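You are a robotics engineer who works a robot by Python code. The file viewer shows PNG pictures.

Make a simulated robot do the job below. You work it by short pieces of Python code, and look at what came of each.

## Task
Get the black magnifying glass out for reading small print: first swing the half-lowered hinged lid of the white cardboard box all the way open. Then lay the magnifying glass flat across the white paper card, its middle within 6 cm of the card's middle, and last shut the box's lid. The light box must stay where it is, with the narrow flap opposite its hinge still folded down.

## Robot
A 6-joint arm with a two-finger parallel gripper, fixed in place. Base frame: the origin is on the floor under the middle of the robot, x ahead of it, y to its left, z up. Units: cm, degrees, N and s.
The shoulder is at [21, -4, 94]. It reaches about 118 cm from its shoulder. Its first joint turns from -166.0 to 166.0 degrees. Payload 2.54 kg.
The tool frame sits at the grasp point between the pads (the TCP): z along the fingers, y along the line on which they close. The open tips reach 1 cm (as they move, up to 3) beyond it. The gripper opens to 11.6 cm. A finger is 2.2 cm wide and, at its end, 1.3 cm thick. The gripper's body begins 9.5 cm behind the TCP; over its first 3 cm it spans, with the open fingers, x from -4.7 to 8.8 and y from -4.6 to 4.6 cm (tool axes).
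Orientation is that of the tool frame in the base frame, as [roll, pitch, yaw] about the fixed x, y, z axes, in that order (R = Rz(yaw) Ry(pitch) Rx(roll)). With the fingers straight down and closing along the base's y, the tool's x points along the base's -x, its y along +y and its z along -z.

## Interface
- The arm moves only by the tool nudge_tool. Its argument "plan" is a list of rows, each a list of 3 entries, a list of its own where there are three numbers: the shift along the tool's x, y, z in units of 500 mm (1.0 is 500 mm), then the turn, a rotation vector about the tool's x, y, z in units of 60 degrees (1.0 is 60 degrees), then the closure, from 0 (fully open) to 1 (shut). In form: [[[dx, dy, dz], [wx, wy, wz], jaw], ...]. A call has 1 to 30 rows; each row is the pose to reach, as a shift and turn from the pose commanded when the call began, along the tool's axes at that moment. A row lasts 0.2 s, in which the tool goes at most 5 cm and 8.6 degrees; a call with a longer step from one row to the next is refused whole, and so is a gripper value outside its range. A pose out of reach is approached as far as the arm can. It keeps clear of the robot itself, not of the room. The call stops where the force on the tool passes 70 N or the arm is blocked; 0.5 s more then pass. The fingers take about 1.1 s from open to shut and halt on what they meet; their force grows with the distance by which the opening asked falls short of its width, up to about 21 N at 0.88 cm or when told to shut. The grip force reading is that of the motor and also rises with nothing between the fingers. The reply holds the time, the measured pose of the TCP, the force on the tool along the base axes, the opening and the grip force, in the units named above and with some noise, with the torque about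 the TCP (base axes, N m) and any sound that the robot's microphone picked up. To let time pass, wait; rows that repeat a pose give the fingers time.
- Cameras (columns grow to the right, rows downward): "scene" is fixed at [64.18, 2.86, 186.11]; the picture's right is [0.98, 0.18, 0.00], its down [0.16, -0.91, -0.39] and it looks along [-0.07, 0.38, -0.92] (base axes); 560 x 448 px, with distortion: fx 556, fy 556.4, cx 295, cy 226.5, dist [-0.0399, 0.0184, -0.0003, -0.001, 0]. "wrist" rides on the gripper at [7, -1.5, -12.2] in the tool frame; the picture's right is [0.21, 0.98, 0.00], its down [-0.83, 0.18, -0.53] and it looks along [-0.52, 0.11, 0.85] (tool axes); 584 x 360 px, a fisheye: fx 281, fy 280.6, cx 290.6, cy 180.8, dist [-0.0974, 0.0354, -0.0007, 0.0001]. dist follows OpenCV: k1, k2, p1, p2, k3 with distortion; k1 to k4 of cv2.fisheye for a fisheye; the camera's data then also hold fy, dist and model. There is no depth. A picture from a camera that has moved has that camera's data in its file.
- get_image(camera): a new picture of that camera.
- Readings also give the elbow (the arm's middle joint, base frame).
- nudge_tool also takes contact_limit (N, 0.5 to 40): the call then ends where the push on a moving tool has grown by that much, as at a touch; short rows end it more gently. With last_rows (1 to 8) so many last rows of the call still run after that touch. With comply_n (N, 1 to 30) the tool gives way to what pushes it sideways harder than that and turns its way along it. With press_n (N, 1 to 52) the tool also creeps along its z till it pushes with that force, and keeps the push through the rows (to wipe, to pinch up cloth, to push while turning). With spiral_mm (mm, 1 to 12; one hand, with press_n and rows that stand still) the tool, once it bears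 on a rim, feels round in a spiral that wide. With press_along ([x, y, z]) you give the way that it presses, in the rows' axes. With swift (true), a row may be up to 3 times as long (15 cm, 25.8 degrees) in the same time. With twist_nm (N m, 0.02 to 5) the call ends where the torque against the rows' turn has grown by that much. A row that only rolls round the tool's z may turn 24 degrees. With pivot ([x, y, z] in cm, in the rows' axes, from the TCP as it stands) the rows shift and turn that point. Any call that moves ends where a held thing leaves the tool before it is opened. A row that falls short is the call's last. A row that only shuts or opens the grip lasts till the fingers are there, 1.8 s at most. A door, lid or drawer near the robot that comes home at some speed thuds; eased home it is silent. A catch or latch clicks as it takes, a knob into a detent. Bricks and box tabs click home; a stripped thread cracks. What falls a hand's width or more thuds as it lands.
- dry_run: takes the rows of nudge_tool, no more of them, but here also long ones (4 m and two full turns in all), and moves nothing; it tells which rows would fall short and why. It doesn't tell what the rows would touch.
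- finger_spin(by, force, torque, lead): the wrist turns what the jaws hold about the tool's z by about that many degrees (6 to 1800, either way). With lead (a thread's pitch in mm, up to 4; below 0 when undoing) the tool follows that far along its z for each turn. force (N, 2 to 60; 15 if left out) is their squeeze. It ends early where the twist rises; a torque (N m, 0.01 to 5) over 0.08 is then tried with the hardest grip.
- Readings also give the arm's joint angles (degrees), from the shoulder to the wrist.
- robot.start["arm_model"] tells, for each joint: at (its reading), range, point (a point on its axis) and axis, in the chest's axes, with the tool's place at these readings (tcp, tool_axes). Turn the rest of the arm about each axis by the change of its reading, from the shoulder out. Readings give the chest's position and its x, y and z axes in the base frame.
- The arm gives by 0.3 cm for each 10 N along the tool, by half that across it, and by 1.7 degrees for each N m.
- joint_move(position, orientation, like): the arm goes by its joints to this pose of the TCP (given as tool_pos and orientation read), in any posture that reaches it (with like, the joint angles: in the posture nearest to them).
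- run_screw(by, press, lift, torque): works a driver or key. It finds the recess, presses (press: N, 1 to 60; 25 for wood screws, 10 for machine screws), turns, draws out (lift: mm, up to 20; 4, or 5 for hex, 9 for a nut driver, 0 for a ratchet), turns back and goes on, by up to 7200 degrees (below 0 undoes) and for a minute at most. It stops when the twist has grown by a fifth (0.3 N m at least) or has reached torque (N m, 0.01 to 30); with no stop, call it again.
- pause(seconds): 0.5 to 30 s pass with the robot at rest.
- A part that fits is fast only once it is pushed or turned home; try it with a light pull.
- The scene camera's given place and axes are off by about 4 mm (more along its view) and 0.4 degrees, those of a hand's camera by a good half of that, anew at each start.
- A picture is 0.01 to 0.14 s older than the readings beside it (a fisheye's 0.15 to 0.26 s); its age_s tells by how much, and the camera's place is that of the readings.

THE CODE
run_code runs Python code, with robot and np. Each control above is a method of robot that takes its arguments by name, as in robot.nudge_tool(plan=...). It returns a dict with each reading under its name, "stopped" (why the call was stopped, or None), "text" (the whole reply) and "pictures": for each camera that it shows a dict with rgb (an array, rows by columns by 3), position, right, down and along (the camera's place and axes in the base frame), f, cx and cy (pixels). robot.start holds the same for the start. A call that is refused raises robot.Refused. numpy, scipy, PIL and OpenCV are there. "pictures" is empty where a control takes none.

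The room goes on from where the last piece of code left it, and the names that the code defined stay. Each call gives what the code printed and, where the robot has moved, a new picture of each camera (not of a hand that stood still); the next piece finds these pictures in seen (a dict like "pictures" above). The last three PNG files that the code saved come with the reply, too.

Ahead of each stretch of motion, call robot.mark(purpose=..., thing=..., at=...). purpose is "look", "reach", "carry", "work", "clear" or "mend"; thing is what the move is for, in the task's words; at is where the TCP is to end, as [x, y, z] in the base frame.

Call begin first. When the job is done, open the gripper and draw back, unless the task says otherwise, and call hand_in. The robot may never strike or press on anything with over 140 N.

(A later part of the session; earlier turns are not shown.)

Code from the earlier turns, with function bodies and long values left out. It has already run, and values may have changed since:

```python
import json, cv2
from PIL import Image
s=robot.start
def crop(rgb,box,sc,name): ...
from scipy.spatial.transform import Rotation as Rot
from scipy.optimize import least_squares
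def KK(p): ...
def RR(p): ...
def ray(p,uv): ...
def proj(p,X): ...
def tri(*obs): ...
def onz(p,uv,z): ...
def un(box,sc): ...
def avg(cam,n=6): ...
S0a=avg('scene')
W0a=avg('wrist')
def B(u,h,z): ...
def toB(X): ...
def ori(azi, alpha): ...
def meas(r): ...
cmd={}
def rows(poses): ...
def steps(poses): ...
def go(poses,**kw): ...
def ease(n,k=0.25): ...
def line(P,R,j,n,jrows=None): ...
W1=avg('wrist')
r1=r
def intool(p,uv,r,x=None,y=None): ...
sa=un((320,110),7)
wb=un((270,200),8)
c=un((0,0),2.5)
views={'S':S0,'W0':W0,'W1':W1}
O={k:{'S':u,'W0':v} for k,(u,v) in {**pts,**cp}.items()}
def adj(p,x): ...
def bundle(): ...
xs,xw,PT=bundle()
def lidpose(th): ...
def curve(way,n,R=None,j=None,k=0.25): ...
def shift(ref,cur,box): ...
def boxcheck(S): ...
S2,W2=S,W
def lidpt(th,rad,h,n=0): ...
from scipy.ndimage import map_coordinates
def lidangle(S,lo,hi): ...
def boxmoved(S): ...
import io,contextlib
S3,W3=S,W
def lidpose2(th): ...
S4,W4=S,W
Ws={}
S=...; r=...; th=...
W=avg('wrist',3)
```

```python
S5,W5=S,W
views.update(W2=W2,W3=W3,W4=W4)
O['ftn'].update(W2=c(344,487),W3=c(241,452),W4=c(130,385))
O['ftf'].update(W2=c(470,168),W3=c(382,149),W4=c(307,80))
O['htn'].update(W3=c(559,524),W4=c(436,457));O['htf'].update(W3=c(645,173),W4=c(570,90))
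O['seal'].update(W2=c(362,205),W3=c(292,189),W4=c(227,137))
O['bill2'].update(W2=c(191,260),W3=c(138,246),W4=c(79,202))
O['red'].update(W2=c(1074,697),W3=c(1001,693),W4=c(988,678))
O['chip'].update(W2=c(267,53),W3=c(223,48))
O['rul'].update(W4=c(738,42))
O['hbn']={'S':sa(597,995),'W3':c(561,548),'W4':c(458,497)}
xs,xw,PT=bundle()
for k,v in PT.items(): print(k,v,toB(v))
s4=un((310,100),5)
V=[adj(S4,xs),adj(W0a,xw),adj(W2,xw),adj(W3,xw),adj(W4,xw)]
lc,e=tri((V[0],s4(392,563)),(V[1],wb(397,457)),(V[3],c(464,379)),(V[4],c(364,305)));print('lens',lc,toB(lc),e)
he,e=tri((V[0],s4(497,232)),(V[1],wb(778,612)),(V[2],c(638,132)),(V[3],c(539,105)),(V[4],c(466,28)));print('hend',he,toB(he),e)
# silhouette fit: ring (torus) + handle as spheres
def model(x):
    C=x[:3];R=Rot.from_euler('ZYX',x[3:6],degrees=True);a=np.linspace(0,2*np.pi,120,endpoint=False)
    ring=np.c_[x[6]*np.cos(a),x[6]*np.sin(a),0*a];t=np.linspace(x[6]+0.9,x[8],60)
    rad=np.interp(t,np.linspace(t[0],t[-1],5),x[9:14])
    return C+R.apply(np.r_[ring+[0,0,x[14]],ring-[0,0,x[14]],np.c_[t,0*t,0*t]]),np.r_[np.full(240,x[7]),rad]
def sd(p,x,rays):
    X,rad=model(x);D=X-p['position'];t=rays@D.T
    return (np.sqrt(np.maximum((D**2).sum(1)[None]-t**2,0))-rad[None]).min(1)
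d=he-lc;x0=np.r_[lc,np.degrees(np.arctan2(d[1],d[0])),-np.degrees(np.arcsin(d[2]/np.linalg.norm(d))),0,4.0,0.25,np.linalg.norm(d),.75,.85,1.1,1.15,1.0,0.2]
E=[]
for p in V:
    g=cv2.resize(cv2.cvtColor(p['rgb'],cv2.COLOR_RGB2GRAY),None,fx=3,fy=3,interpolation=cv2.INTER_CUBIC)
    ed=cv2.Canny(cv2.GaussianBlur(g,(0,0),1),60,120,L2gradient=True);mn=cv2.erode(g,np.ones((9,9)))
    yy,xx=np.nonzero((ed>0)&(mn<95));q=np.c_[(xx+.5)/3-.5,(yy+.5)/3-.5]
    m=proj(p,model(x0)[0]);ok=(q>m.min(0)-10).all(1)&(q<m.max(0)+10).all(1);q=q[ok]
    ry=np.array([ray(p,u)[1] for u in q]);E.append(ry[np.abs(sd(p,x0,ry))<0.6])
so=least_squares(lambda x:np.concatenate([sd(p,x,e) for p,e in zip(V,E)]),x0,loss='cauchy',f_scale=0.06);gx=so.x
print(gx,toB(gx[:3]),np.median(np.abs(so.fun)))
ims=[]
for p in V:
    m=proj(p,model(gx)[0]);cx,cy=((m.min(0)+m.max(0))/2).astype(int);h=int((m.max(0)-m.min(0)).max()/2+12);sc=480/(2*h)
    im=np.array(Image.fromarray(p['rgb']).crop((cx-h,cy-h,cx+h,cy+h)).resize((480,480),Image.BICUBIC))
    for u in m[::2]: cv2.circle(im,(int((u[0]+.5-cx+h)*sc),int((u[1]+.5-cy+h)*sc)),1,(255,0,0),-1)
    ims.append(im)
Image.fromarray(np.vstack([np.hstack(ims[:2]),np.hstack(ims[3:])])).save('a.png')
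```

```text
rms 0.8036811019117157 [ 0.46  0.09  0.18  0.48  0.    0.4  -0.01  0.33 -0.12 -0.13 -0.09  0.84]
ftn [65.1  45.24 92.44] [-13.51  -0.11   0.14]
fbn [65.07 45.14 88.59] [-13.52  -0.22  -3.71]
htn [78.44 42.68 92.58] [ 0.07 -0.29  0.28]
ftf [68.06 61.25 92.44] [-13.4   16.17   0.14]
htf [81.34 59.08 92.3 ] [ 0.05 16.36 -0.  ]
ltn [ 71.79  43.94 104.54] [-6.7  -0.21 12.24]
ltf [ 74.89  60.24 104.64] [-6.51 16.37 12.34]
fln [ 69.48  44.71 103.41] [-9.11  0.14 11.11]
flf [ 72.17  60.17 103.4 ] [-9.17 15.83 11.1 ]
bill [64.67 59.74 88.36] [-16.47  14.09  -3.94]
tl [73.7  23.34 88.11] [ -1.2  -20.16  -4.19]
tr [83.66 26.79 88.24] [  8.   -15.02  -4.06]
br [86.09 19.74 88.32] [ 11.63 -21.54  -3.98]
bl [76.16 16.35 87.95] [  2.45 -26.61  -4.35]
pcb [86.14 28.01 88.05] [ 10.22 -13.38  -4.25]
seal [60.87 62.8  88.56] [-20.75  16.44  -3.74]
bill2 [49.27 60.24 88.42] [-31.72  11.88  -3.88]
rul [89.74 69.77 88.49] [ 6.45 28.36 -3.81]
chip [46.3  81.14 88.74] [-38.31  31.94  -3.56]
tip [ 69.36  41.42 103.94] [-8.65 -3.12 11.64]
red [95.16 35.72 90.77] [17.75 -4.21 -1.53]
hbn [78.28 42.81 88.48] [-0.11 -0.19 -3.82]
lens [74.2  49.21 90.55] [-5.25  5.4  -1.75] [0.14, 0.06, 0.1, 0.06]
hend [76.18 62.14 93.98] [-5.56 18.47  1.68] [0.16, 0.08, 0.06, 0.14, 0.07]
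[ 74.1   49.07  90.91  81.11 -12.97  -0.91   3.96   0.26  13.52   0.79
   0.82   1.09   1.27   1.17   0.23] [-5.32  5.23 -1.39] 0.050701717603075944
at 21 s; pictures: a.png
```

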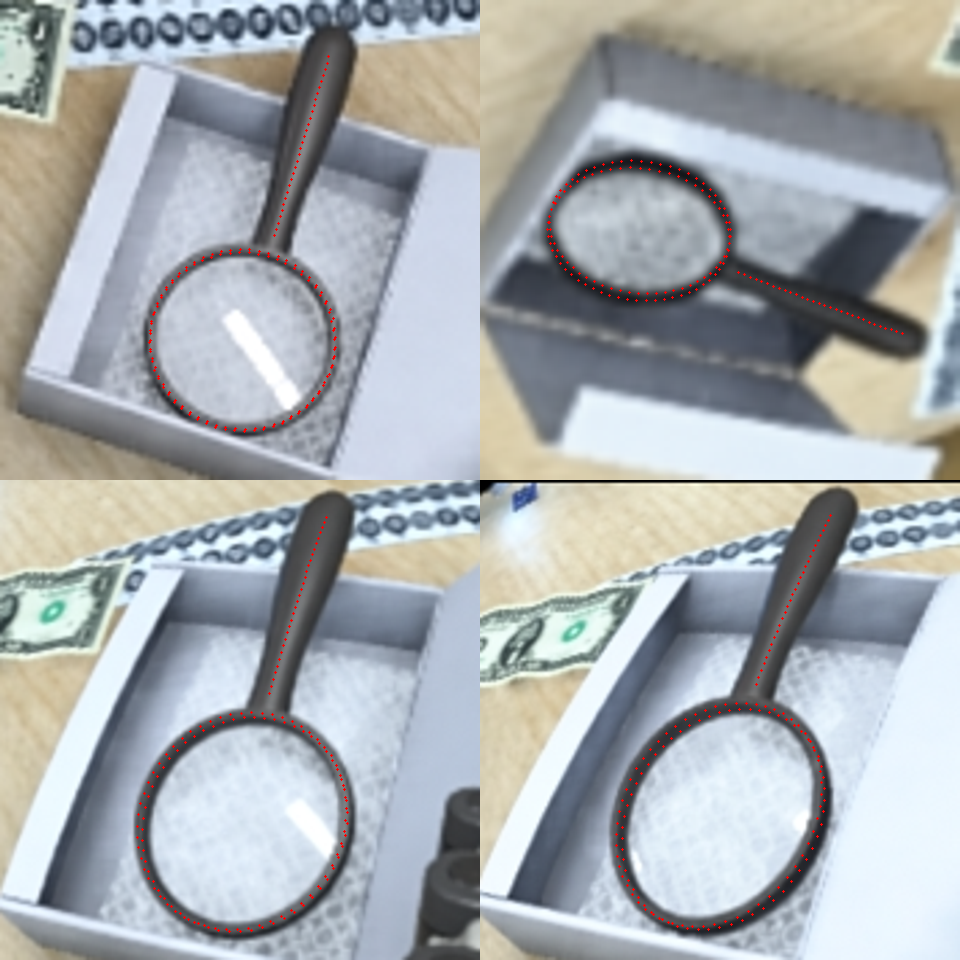

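```python
GC=gx[:3].copy();GR=Rot.from_euler('ZYX',gx[3:6],degrees=True);gd=GR.apply([1,0,0])
neck=GC+5.9*gd;Rg=ori(81.1,79.2);dz=Rg.apply([0,0,1])
Pg=neck-2.0*dz;Ppre=Pg-4.5*dz;print(toB(neck),toB(Pg),toB(Ppre))
pl=curve([B(7.3,0.1,6.3),B(3.0,3.6,9.0),B(-3.6,8.5,8.4),Ppre],14,R=Rg,j=0.62,k=0.3);print(steps(pl))
for P,R,j in pl[:6]: print(toB(P+R.apply([-1.1,1.3+5.8*(1-j),2.9])))
d=robot.dry_run(plan=rows(pl))['text'];print(d)
if 'every row' in d:
    robot.mark(purpose="reach",thing="black magnifying glass",at=Ppre.tolist())
    r=go(pl);r6=r
    S6=avg('scene');W6=avg('wrist')
    crop(S6['rgb'],(310,100,510,300),5,'a.png');crop(W6['rgb'],(0,0,584,360),2.5,'b.png')
```

```text
[-5.45 10.98 -0.07] [-5.44 10.61  1.9 ] [-5.42  9.77  6.32]
(np.float64(2.280317790591978), np.float64(4.51178274552685))
[9.27 1.72 1.6 ]
[9.18 1.65 2.35]
[8.95 1.6  3.39]
[8.34 1.83 4.39]
[7.13 2.83 5.41]
[5.72 4.06 5.98]
every row is in reach
time: 24.6
tool_pos: [74.74, 53.48, 98.84]
orientation: [179.8, -10.5, 81.1]
ft_force: [0.6, -0.1, 0.4]
moment: [-0.01, 0.01, -0.01]
grip_width: 4.46
grasp_force: 0.1
joint angles: [-45.0, 35.5, 0.0, 100.3, 6.2, 81.3, 143.6]
elbow: [39.46, 14.28, 129.77]
joints allow a turn about the tool's z of: [20.0, -310.0]
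chest position: [21.05, -0.04, 93.94]
chest axes: [[1.0, 0.0, -0.0009], [0.0, 1.0, -0.0013], [0.0009, 0.0013, 1.0]]
at 25 s; pictures: scene, wrist, a.png, b.png
```

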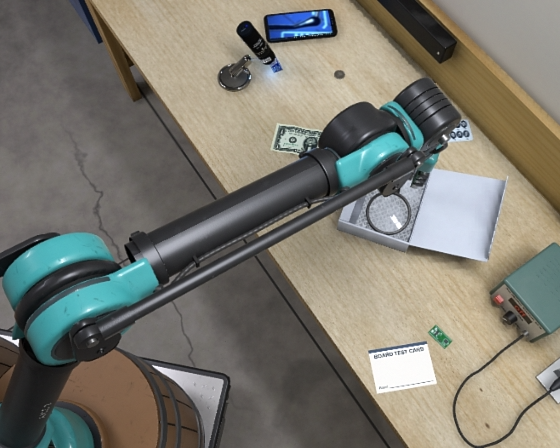

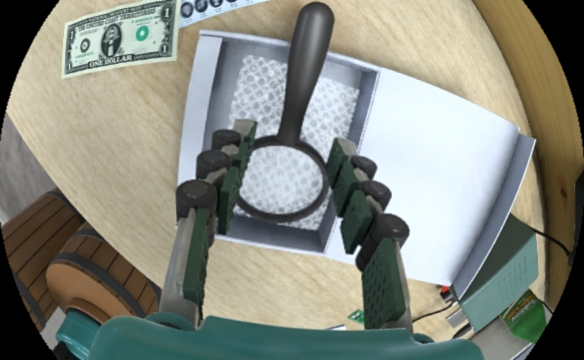

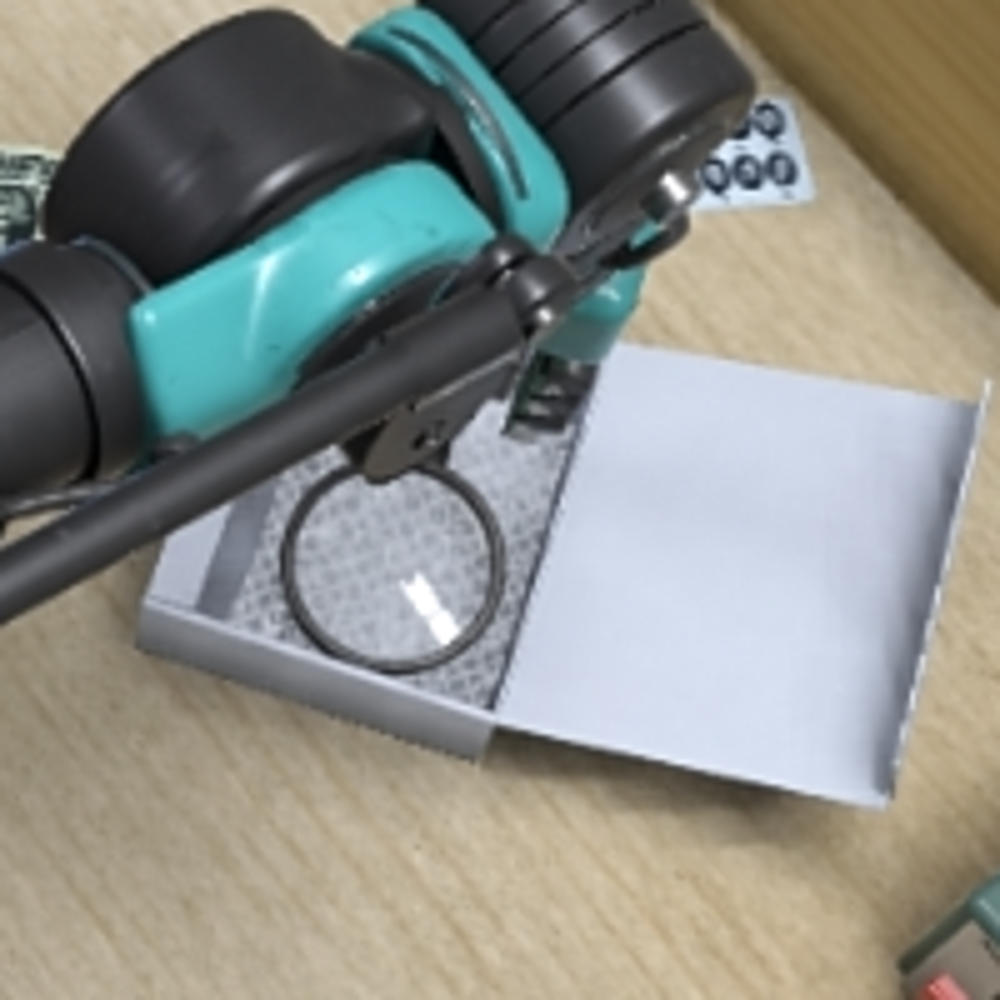

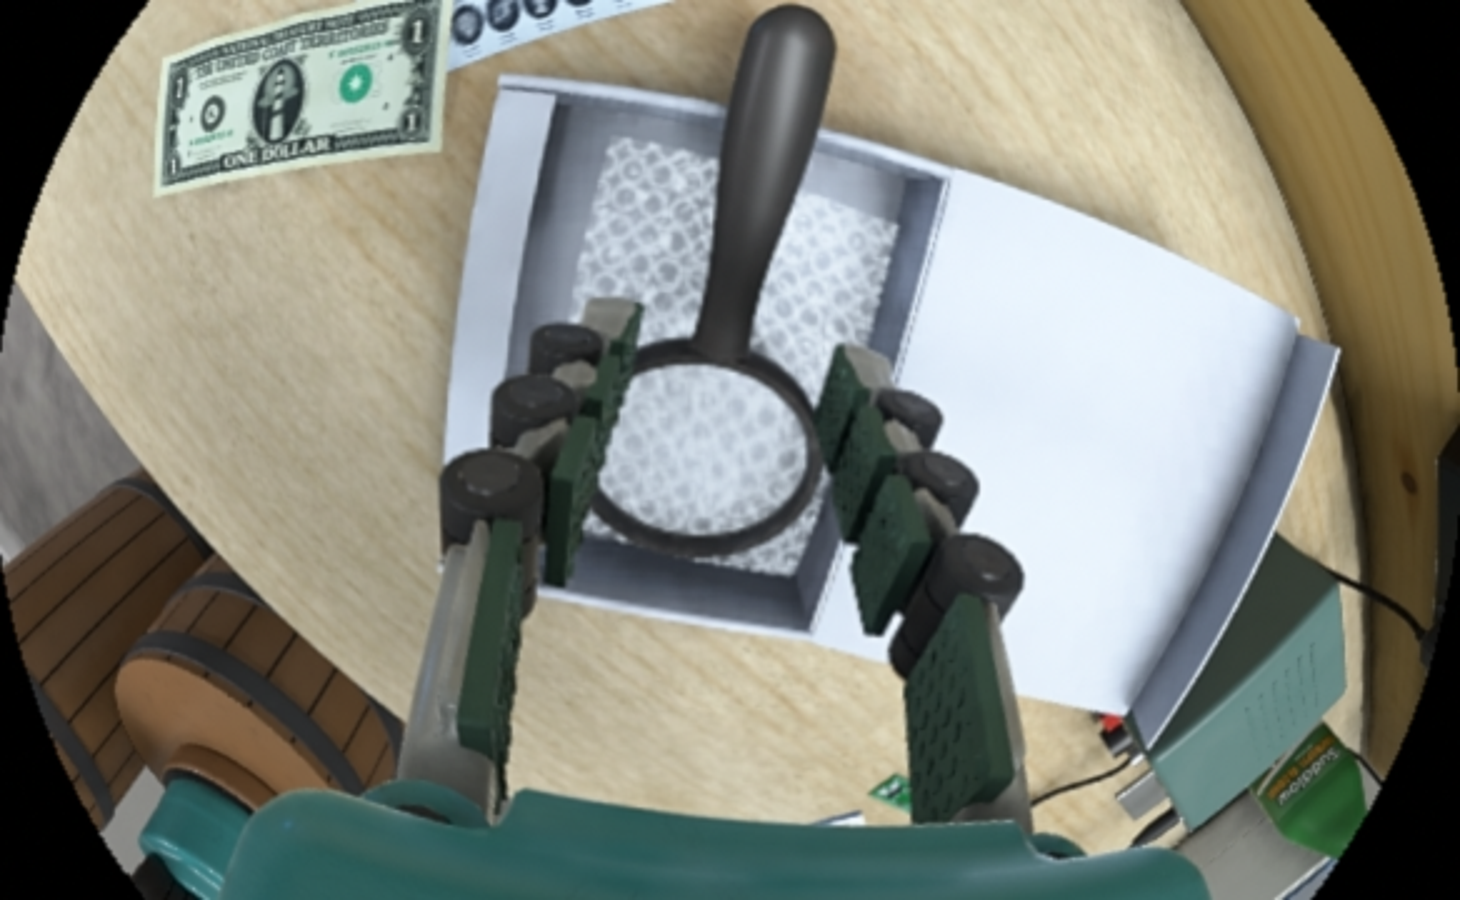

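```python
views.update(W6=W6)
O['ftf']['W6']=c(501,75);O['htf']['W6']=c(951,170);O['htn']['W6']=c(812,643);O['bill']['W6']=c(441,151);O['bill2']['W6']=c(154,196);O['seal']['W6']=c(355,84)
O['otn']={'S':s4(887,808),'W6':c(1127,713)};O['ofl']={'S':s4(989,381),'W6':c(1339,348)}
xs,xw,PT=bundle()
for k,v in PT.items(): print(k,v,toB(v))
print('lid angle',np.degrees(np.arctan2(toB(PT['otn'])[2]-0.1,-toB(PT['otn'])[0])))
def edges(p,x0):
    g=cv2.resize(cv2.cvtColor(p['rgb'],cv2.COLOR_RGB2GRAY),None,fx=3,fy=3,interpolation=cv2.INTER_CUBIC)
    ed=cv2.Canny(cv2.GaussianBlur(g,(0,0),1),60,120,L2gradient=True);mn=cv2.erode(g,np.ones((9,9)))
    yy,xx=np.nonzero((ed>0)&(mn<95));q=np.c_[(xx+.5)/3-.5,(yy+.5)/3-.5]
    m=proj(p,model(x0)[0]);ok=(q>m.min(0)-20).all(1)&(q<m.max(0)+20).all(1);q=q[ok][::2]
    ry=np.array([ray(p,u)[1] for u in q]);return ry[np.abs(sd(p,x0,ry))<0.5]
V=[adj(S4,xs)]+[adj(w,xw) for w in (W0a,W2,W3,W4,W6)];E=[edges(p,gx) for p in V]
so=least_squares(lambda x:np.concatenate([sd(p,x,e) for p,e in zip(V,E)]),gx,loss='cauchy',f_scale=0.06);gx=so.x;print(gx,np.median(np.abs(so.fun)))
so=least_squares(lambda x:np.r_[sd(V[-1],np.r_[x,gx[6:]],E[-1]),(x-gx[:6])*[.1,.1,1,.1,.3,.3]],gx[:6],loss='cauchy',f_scale=0.06);g6=so.x;print(g6,np.median(np.abs(so.fun)))
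P,R=meas(r6)
for g in (gx,g6):
    gd=Rot.from_euler('ZYX',g[3:6],degrees=True).apply([1,0,0]);print('neck in tool',R.inv().apply(g[:3]+5.9*gd-P),R.inv().apply(gd))
p=adj(W6,xw)
for n,q,y in (('L top',(642,303),-2.23),('R top',(838,346),2.23),('R bot',(815,412),2.23)): print(n,intool(p,c(*q),r6,y=y),intool(p,c(*q),r6,x=1.1 if 'top' in n else -1.1),intool(p,c(*q),r6,x=1.0 if 'top' in n else -1.0))
p=adj(W0a,xw)
for n,q,y in (('L top',(468,308),-5.8),('R top',(1001,416),5.8),('R bot',(963,492),5.8)): print(n,intool(p,c(*q),s,y=y),intool(p,c(*q),s,x=1.1 if 'top' in n else -1.1))
print(intool(adj(W1,xw),c(743,327),r1,x=1.1))
print('scene tip',intool(adj(S6,xs),s4(503,433),r6,x=-1.1))
crop(W6['rgb'],(200,100,400,220),6,'a.png')
```

```text
rms 0.8075395376362011 [ 0.43  0.05  0.27  0.43  0.06  0.26  0.04  0.34  0.02 -0.11 -0.13  0.74]
ftn [65.16 45.25 92.32] [-13.46  -0.09   0.02]
fbn [65.13 45.17 88.46] [-13.47  -0.18  -3.84]
htn [78.48 42.73 92.41] [ 0.1  -0.24  0.11]
ftf [68.04 61.51 92.18] [-13.47  16.42  -0.12]
htf [81.37 59.14 92.14] [ 0.07 16.43 -0.16]
ltn [ 71.84  43.99 104.42] [-6.65 -0.16 12.12]
ltf [ 74.9   60.3  104.51] [-6.5  16.44 12.21]
fln [ 69.54  44.76 103.27] [-9.06  0.2  10.97]
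flf [ 72.19  60.22 103.27] [-9.16 15.88 10.97]
bill [64.72 59.64 88.34] [-16.41  14.    -3.96]
tl [73.82 23.38 87.98] [ -1.09 -20.11  -4.32]
tr [83.79 26.84 88.11] [  8.11 -14.95  -4.19]
br [86.23 19.79 88.19] [ 11.76 -21.46  -4.11]
bl [76.3  16.38 87.82] [  2.58 -26.55  -4.48]
pcb [86.26 28.08 87.89] [ 10.33 -13.3   -4.41]
seal [60.92 62.79 88.43] [-20.7   16.43  -3.87]
bill2 [49.4  60.09 88.41] [-31.57  11.76  -3.89]
rul [89.77 69.86 88.34] [ 6.46 28.45 -3.96]
chip [46.31 81.1  88.62] [-38.29  31.9   -3.68]
tip [ 69.41  41.44 103.85] [-8.6  -3.1  11.55]
red [95.22 35.79 90.66] [17.8  -4.14 -1.64]
hbn [78.35 42.83 88.4 ] [-0.04 -0.16 -3.9 ]
otn [91.5  40.43 95.86] [13.33 -0.21  3.56]
ofl [93.79 56.45 98.46] [12.77 15.95  6.16]
lid angle 165.43204319697068
[ 74.14  49.11  90.74  81.13 -13.21  -0.59   3.96   0.27  13.51   0.8
   0.82   1.09   1.28   1.18   0.25] 0.04094477152265058
[ 74.12  49.12  90.76  81.07 -13.57  -0.62] 0.022386154901293073
neck in tool [0.08 0.05 6.88] [ 1.   -0.   -0.05]
neck in tool [0.08 0.04 6.83] [ 1.    0.   -0.05]
L top [ 1.11 -2.23  2.22] [ 1.1  -2.23  2.25] [ 1.   -2.25  2.51]
R top [1.05 2.23 2.01] [1.1  2.2  1.88] [1.   2.26 2.14]
R bot [-0.86  2.23  2.32] [-1.1   2.35  2.79] [-1.    2.3   2.59]
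L top [ 0.87 -5.8   1.1 ] [ 1.1  -5.62  0.55]
R top [ 1.21  5.8  -0.14] [1.1  5.94 0.11]
R bot [-0.96  5.8   0.07] [-1.1   5.93  0.29]
[1.1  0.12 2.38]
scene tip [-1.1   2.39  2.66]
at 25 s; pictures: a.png
```

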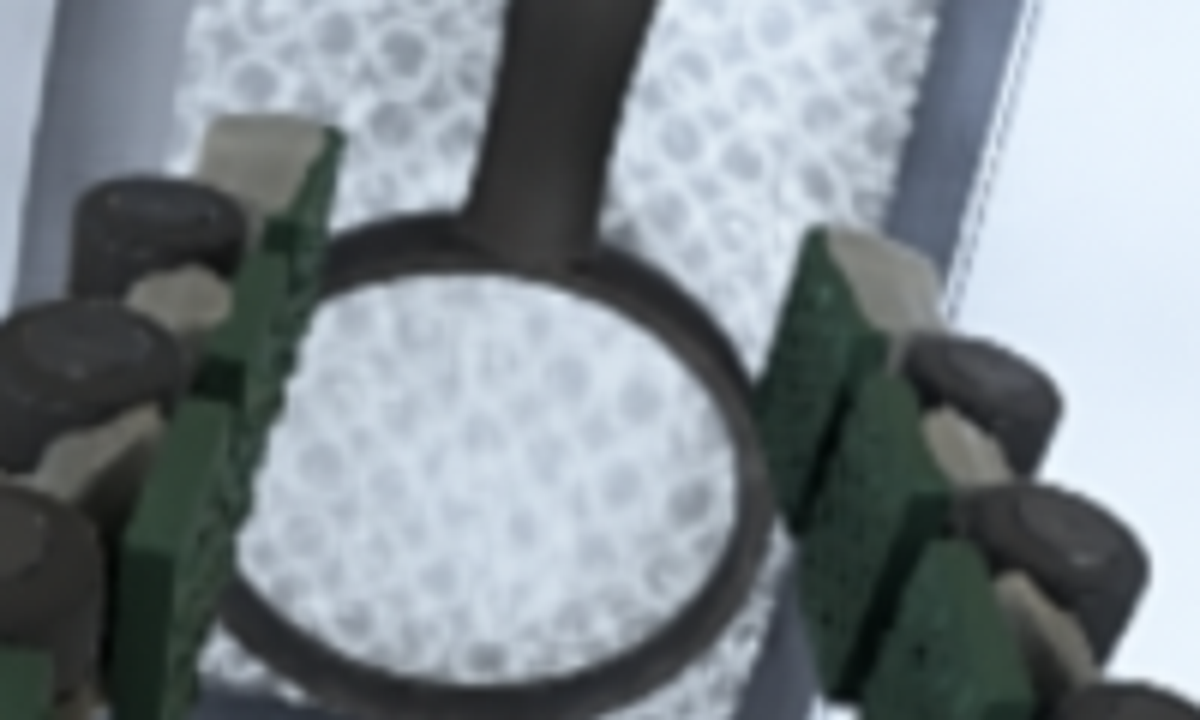

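```python
Pg=cmd['P']+cmd['R'].apply([0.08,0.04,5.2])
robot.mark(purpose="reach",thing="black magnifying glass",at=Pg.tolist())
pl=line(Pg,cmd['R'],0.70,6)+[(Pg,cmd['R'],j) for j in (0.82,1.0)]
r=go(pl);r7=r
S7=avg('scene');W7=avg('wrist')
crop(S7['rgb'],(310,100,510,300),5,'a.png');crop(W7['rgb'],(0,0,584,360),2.5,'b.png')
def fitglass(W,r,g0):
    p=adj(W,xw);g=np.array(g0,float)
    for it in range(2):
        e=edges(p,np.r_[g,gx[6:]])
        so=least_squares(lambda x:np.r_[sd(p,np.r_[x,gx[6:]],e),(x-g0)*[.02,.02,.02,.005,.005,.005]],g,loss='cauchy',f_scale=0.05);g=so.x
    P,R=meas(r);G=Rot.from_euler('ZYX',g[3:6],degrees=True)
    print('glass',g,'res',np.median(np.abs(so.fun)),'neck in tool',R.inv().apply(g[:3]+G.apply([5.9,0,0])-P),'axes in tool',(R.inv()*G).as_matrix().T.round(3).tolist());return g
g7=fitglass(W7,r7,g6)
```

```text
time: 27.4
tool_pos: [74.88, 54.55, 93.91]
orientation: [-179.8, -10.6, 80.9]
ft_force: [0.3, -0.1, 0.4]
mean force: [-0.13, 0.0, 0.04]
moment: [-0.02, 0.03, 0.0]
grip_width: 1.68
grasp_force: 21.4
joint angles: [-45.4, 38.5, 0.0, 105.8, 6.4, 81.3, 144.0]
elbow: [40.66, 15.62, 129.06]
joints allow a turn about the tool's z of: [20.0, -310.0]
chest position: [21.05, -0.03, 93.94]
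chest axes: [[1.0, 0.0, -0.0009], [0.0, 1.0, -0.0013], [0.0009, 0.0013, 1.0]]
glass [ 74.    49.15  90.72  80.07 -13.54  -0.28] res 0.022920956955630234 neck in tool [-0.07  0.07  1.83] axes in tool [[0.999, 0.014, -0.051], [0.014, -1.0, 0.011], [-0.051, -0.012, -0.999]]
at 27 s; pictures: scene, wrist, a.png, b.png
```

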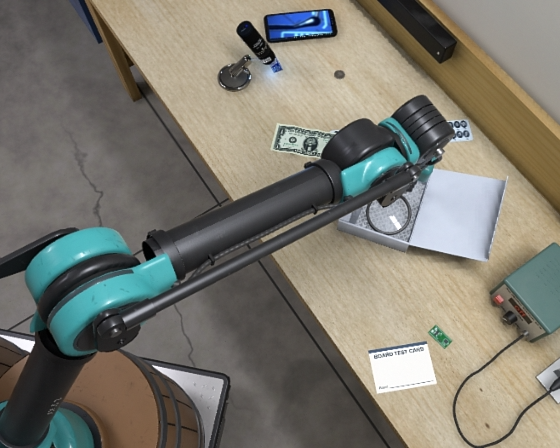

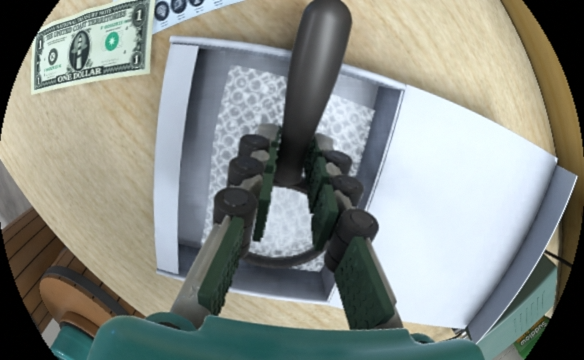

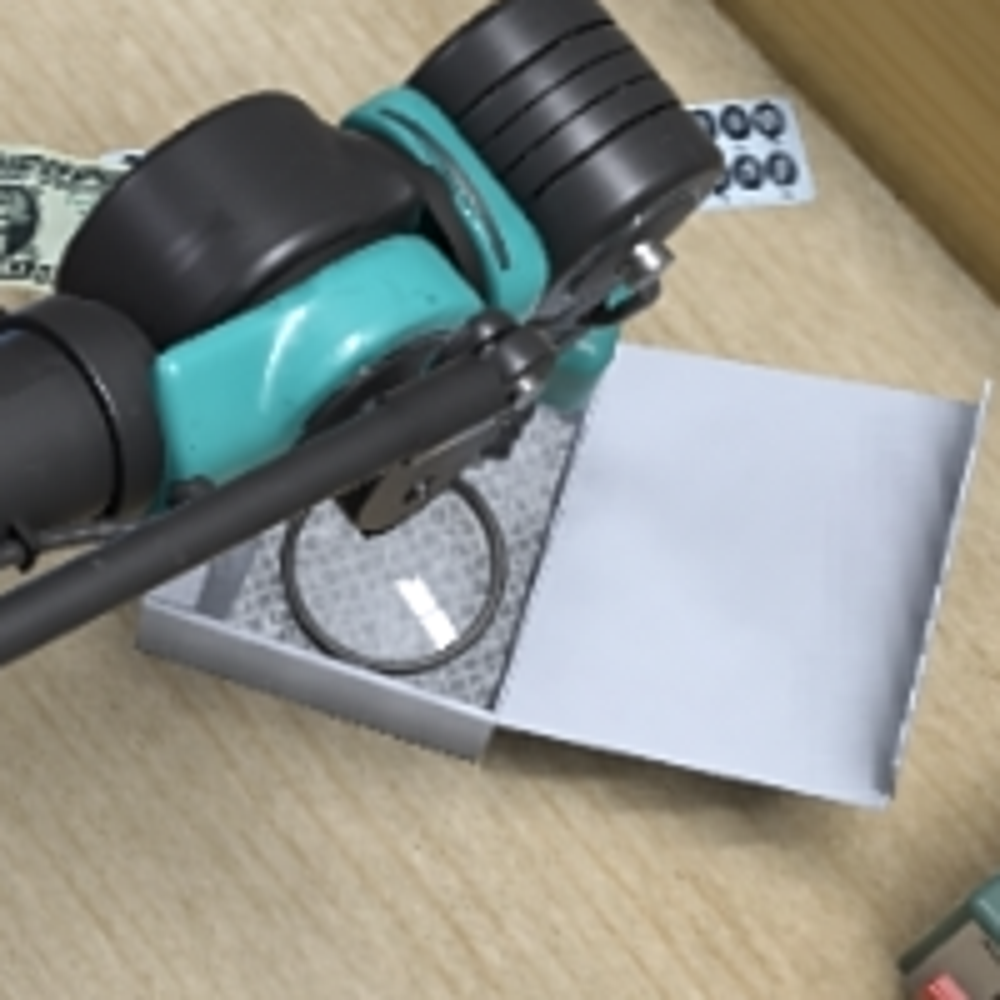

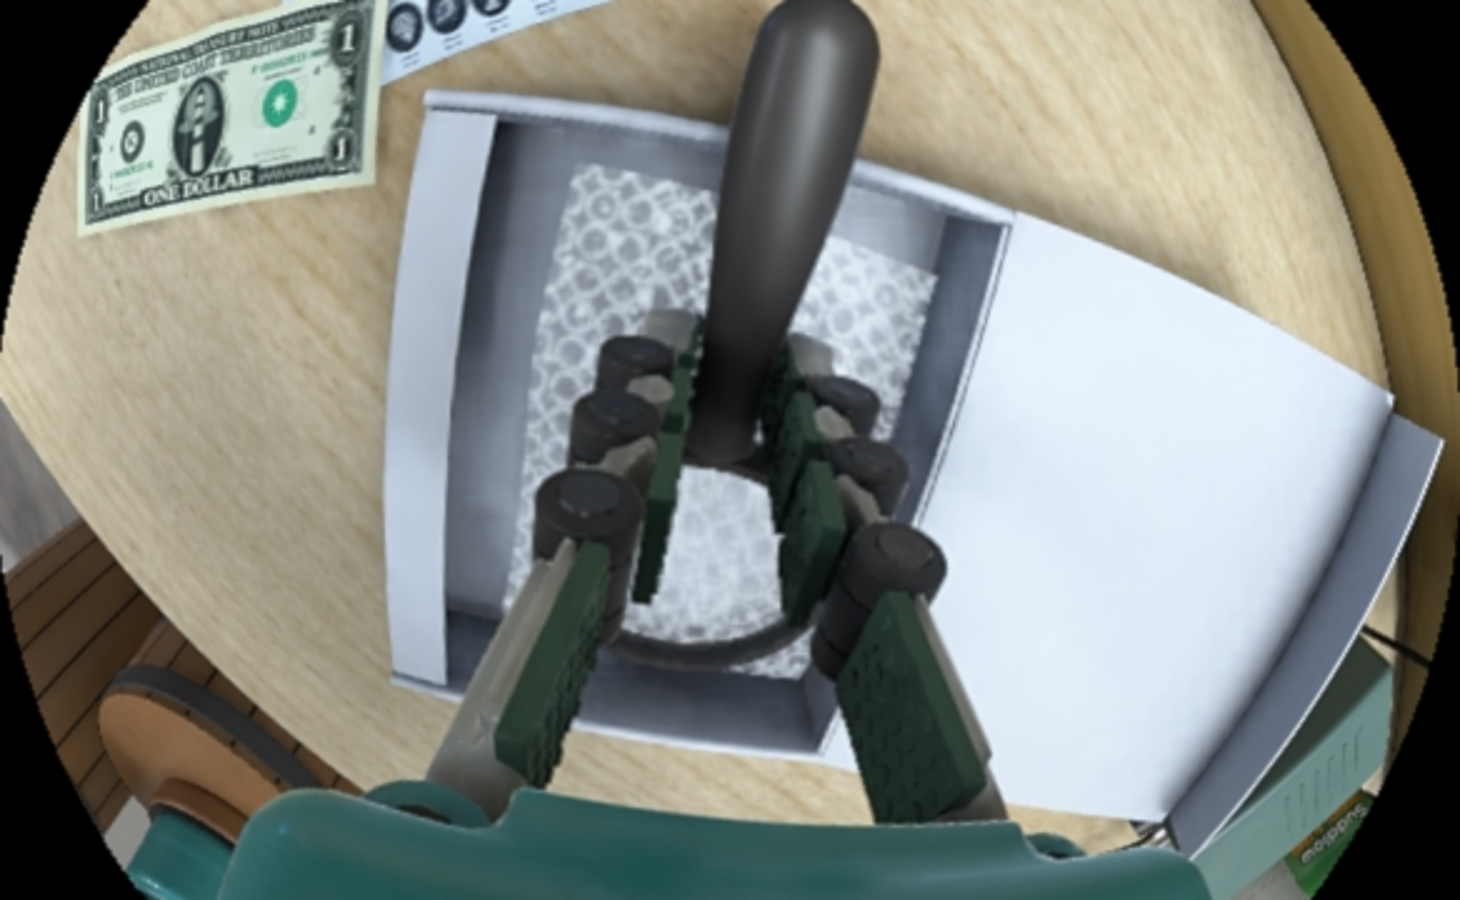

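```python
card=np.mean([PT[k] for k in ('tl','tr','br','bl')],0);print('card',card)
azp=115;fd=np.array([np.cos(np.radians(azp)),np.sin(np.radians(azp)),0]);Rp=ori(azp,90.5)
Pp=card+2.8*fd+[0.2,0.1,0];Pp[2]=88.15+0.9+1.85
def predict(g,ra,rb):
    Pa,Ra=meas(ra);Pb,Rb=meas(rb);D=Rb*Ra.inv()
    return np.r_[Pb+D.apply(g[:3]-Pa),(D*Rot.from_euler('ZYX',g[3:6],degrees=True)).as_euler('ZYX',degrees=True)]
robot.mark(purpose="carry",thing="black magnifying glass",at=Pp.tolist())
r=go(line(cmd['P']+[0,0,5.5],ori(81.1,85),1,6));r8=r
W8=avg('wrist',3);gp=predict(g7,r7,r8);g8=fitglass(W8,r8,gp)
if r['stopped'] is None and r['grip_width']>1.5 and np.linalg.norm(g8[:3]-gp[:3])<0.4 and abs(g8[4]-gp[4])<3:
    P0=cmd['P'];Pa=Pp+[0,0,2.2];D=Pa-P0;D[2]=0
    pl=curve([P0+0.12*D+[0,0,1.3],P0+0.45*D+[0,0,1.2],P0+0.92*D+[0,0,-3.0],Pa],17,R=Rp,k=0.35);print(steps(pl))
    r=go(pl);r9=r
    S9=avg('scene');W9=avg('wrist');g9=fitglass(W9,r9,predict(g8,r8,r9))
    crop(W9['rgb'],(0,0,584,360),2.5,'b.png');crop(S9['rgb'],(310,100,510,300),5,'a.png')
```

```text
card [80.04 21.6  88.02]
time: 29.1
tool_pos: [74.93, 54.54, 99.28]
orientation: [180.0, -5.2, 80.8]
ft_force: [-0.6, -0.3, -1.8]
moment: [0.06, -0.02, 0.0]
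grip_width: 1.68
grasp_force: 20.9
joint angles: [-46.4, 39.4, 0.0, 96.6, 3.0, 85.5, 145.3]
elbow: [40.58, 16.58, 128.65]
joints allow a turn about the tool's z of: [20.0, -310.0]
chest position: [21.05, -0.03, 93.94]
chest axes: [[1.0, 0.0, -0.0009], [0.0, 1.0, -0.0014], [0.0009, 0.0014, 1.0]]
glass [74.03 48.75 96.74 80.14 -8.3  -0.63] res 0.02410832396527418 neck in tool [-0.17  0.11  1.68] axes in tool [[0.998, 0.011, -0.054], [0.012, -1.0, 0.012], [-0.054, -0.013, -0.998]]
(np.float64(3.1357685671433235), np.float64(3.106818051611611))
time: 33.0
tool_pos: [79.08, 24.09, 93.25]
orientation: [-179.9, 0.5, 114.6]
ft_force: [0.3, 0.6, -0.8]
moment: [-0.03, 0.0, 0.0]
grip_width: 1.68
grasp_force: 20.6
joint angles: [-26.0, 24.6, 0.0, 114.6, -0.5, 90.1, 91.3]
elbow: [37.54, 4.12, 134.37]
joints allow a turn about the tool's z of: [80.0, -260.0]
chest position: [21.03, -0.08, 93.97]
chest axes: [[1.0, 0.0, -0.0009], [0.0, 1.0, -0.0006], [0.0009, 0.0006, 1.0]]
glass [ 81.53  18.72  91.46 113.94  -2.51  -0.84] res 0.030574008253134277 neck in tool [0.01 0.06 1.53] axes in tool [[0.999, 0.011, -0.053], [0.012, -1.0, 0.016], [-0.052, -0.017, -0.998]]
at 33 s; pictures: scene, wrist, b.png, a.png
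```

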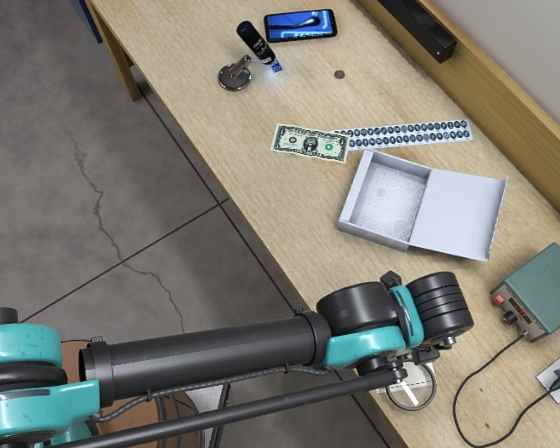

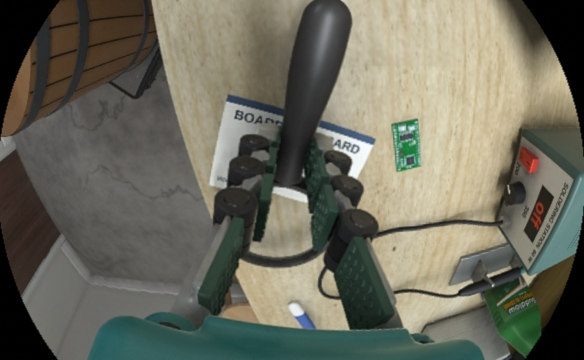

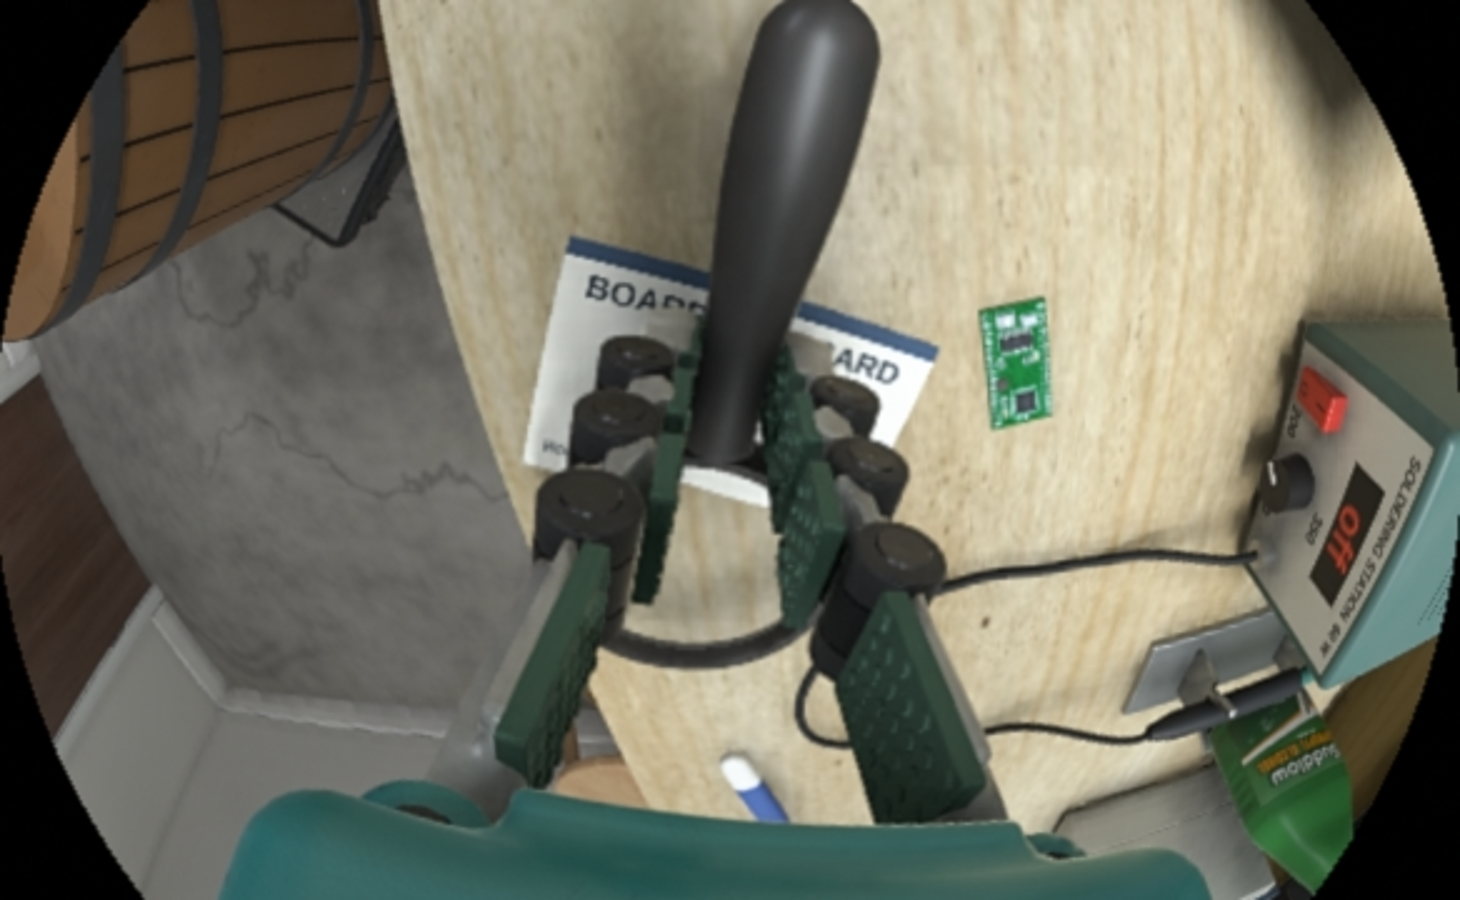

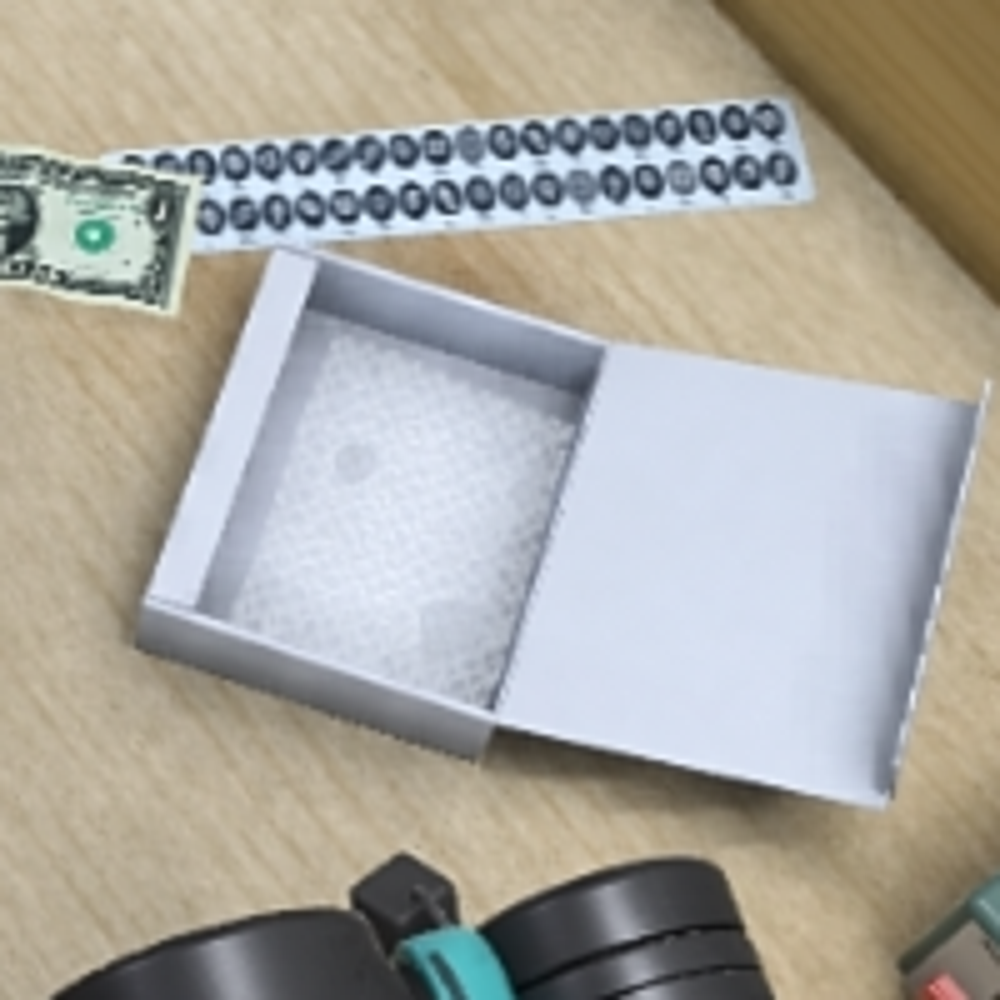

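```python
views.update(W9=W9)
O['tl']['W9']=c(571,236);O['tr']['W9']=c(940,347);O['bl']['W9']=c(524,462);O['pcb']['W9']=c(1017,362);O['red']['W9']=c(1326,401)
xs,xw,PT=bundle()
for k in ('tl','tr','bl','br','pcb','htn','otn'): print(k,PT[k],toB(PT[k]))
robot.mark(purpose="carry",thing="black magnifying glass",at=Pp.tolist())
P0=cmd['P'].copy()
r=go([(P0-[0,0,d],cmd['R'],1) for d in (0.4,0.85,1.3,1.65,1.9,2.1,2.25,2.4,2.52,2.64,2.76,2.88,3.0,3.12)],contact_limit=2.5);r10=r
W10=avg('wrist',3);g10=fitglass(W10,r10,predict(g9,r9,r10));crop(W10['rgb'],(0,0,584,360),2.5,'b.png')
```

```text
rms 0.8773137645597229 [ 0.44 -0.26  0.61  0.23  0.07 -0.32 -0.04  0.07  0.15 -0.35 -0.07  0.22]
tl [74.16 23.61 87.75] [ -0.8  -19.82  -4.55]
tr [84.01 27.19 88.09] [  8.28 -14.57  -4.21]
bl [76.62 16.59 87.83] [  2.86 -26.29  -4.47]
br [86.41 20.09 88.3 ] [ 11.88 -21.14  -4.  ]
pcb [86.37 28.4  87.92] [ 10.39 -12.96  -4.38]
htn [78.46 42.91 92.31] [ 0.05 -0.06  0.01]
otn [91.46 40.8  95.77] [13.22  0.14  3.47]
time: 35.3
tool_pos: [79.07, 24.08, 91.01]
orientation: [-179.9, 0.6, 114.6]
ft_force: [0.9, -0.3, -1.4]
moment: [0.0, 0.01, 0.03]
grip_width: 1.68
grasp_force: 21.3
joint angles: [-26.0, 25.9, 0.0, 117.7, -0.6, 90.0, 91.3]
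elbow: [38.61, 4.6, 134.11]
joints allow a turn about the tool's z of: [80.0, -260.0]
chest position: [21.03, -0.08, 93.97]
chest axes: [[1.0, 0.0, -0.0009], [0.0, 1.0, -0.0006], [0.0009, 0.0006, 1.0]]
stopped in row 9: the force on the tool changed by as much as was asked; the commanded pose now lies on the row's line, as far along as the tool got
glass [ 81.38  18.79  89.   114.29  -2.35  -1.01] res 0.024850941149408 neck in tool [ 0.15 -0.07  1.77] axes in tool [[0.999, 0.005, -0.051], [0.006, -1.0, 0.019], [-0.051, -0.02, -0.998]]
at 35 s; pictures: scene, wrist, b.png
```

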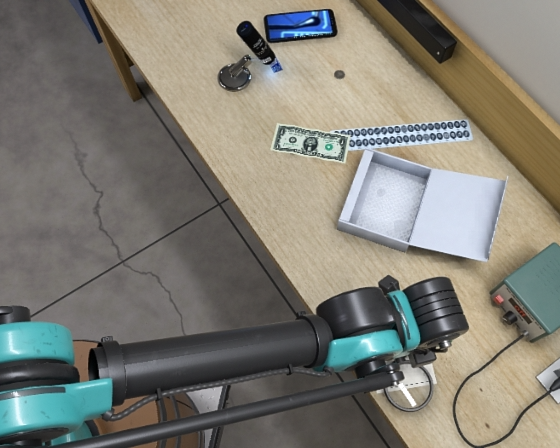

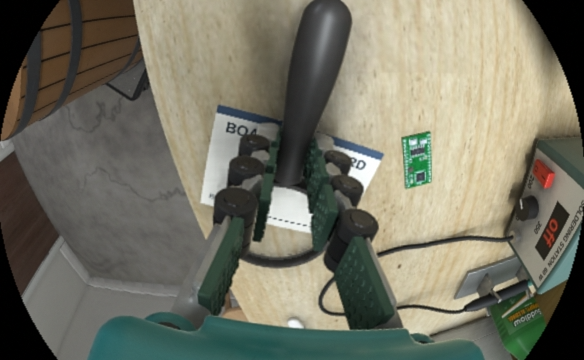

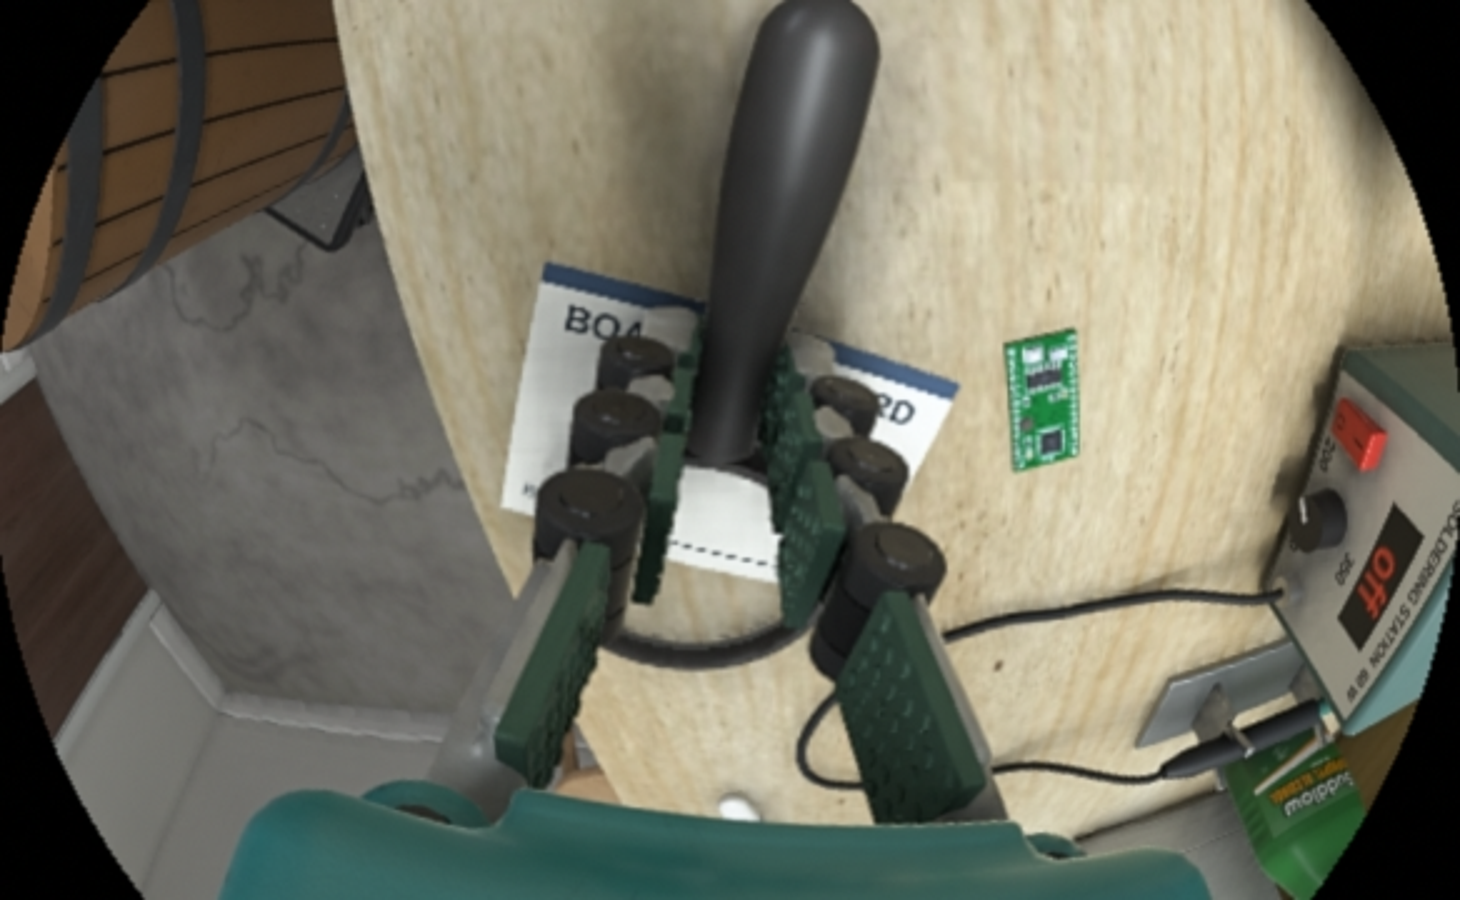

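```python
P0=cmd['P'].copy()
robot.mark(purpose="clear",thing="black magnifying glass",at=(P0+[0,0,5]).tolist())
r=go([(P0,cmd['R'],0.80),(P0,cmd['R'],0.68)]+[(P0+[0,0,d],cmd['R'],0.68) for d in (0.6,2.0,3.8,5.0)]);r11=r
S11=avg('scene');W11=avg('wrist');g11=fitglass(W11,r11,g10);crop(W11['rgb'],(0,0,584,360),2.5,'b.png')
mid=g11[:3]+Rot.from_euler('ZYX',g11[3:],degrees=True).apply([5.25,0,0]);card=np.mean([PT[k] for k in ('tl','tr','br','bl')],0)
print('mid',mid,'card',card,np.linalg.norm((mid-card)[:2]),np.linalg.norm((g11[:3]-card)[:2]))
A=lambda w:adj(w,xw)
for n,o in dict(sttop=[(A(W5),c(1080,590)),(A(W1),c(1236,540)),(A(W3),c(1060,635))],stfoot=[(A(W5),c(940,635)),(A(W1),c(1140,575)),(A(W3),c(955,662))],
  knob=[(A(W5),c(1045,760)),(A(W1),c(1198,642)),(A(W9),c(1275,485))],iron=[(A(W9),c(1155,730)),(A(W1),c(1290,788))]).items():
    X,e=tri(*o);print(n,toB(X),e)
```

```text
time: 38.6
tool_pos: [79.09, 24.2, 95.92]
orientation: [-179.8, 0.6, 115.2]
ft_force: [-0.1, 0.4, 0.9]
moment: [0.0, 0.0, -0.02]
grip_width: 3.77
grasp_force: 0.1
joint angles: [-26.1, 23.3, 0.0, 111.1, -0.6, 90.2, 90.9]
elbow: [36.58, 3.73, 135.2]
joints allow a turn about the tool's z of: [80.0, -260.0]
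chest position: [21.02, -0.08, 93.97]
chest axes: [[1.0, 0.0, -0.0009], [0.0, 1.0, -0.0005], [0.0009, 0.0005, 1.0]]
glass [ 81.49  18.88  88.7  114.82  -0.59  -0.35] res 0.027770063213163748 neck in tool [ 0.14 -0.03  7.15] axes in tool [[1.0, 0.007, -0.021], [0.007, -1.0, 0.01], [-0.021, -0.01, -1.0]]
mid [79.29 23.64 88.76] card [80.3  21.87 87.99] 2.042842168827159 3.2191991119829146
sttop [15.96 -2.63  4.66] [0.08, 0.13, 0.12]
stfoot [16.04 -2.54 -2.77] [0.01, 0.0, 0.01]
knob [19.87 -6.57 -1.66] [0.09, 0.24, 0.22]
iron [ 29.83 -15.79  -0.77] [0.03, 0.03]
at 39 s; pictures: scene, wrist, b.png
```

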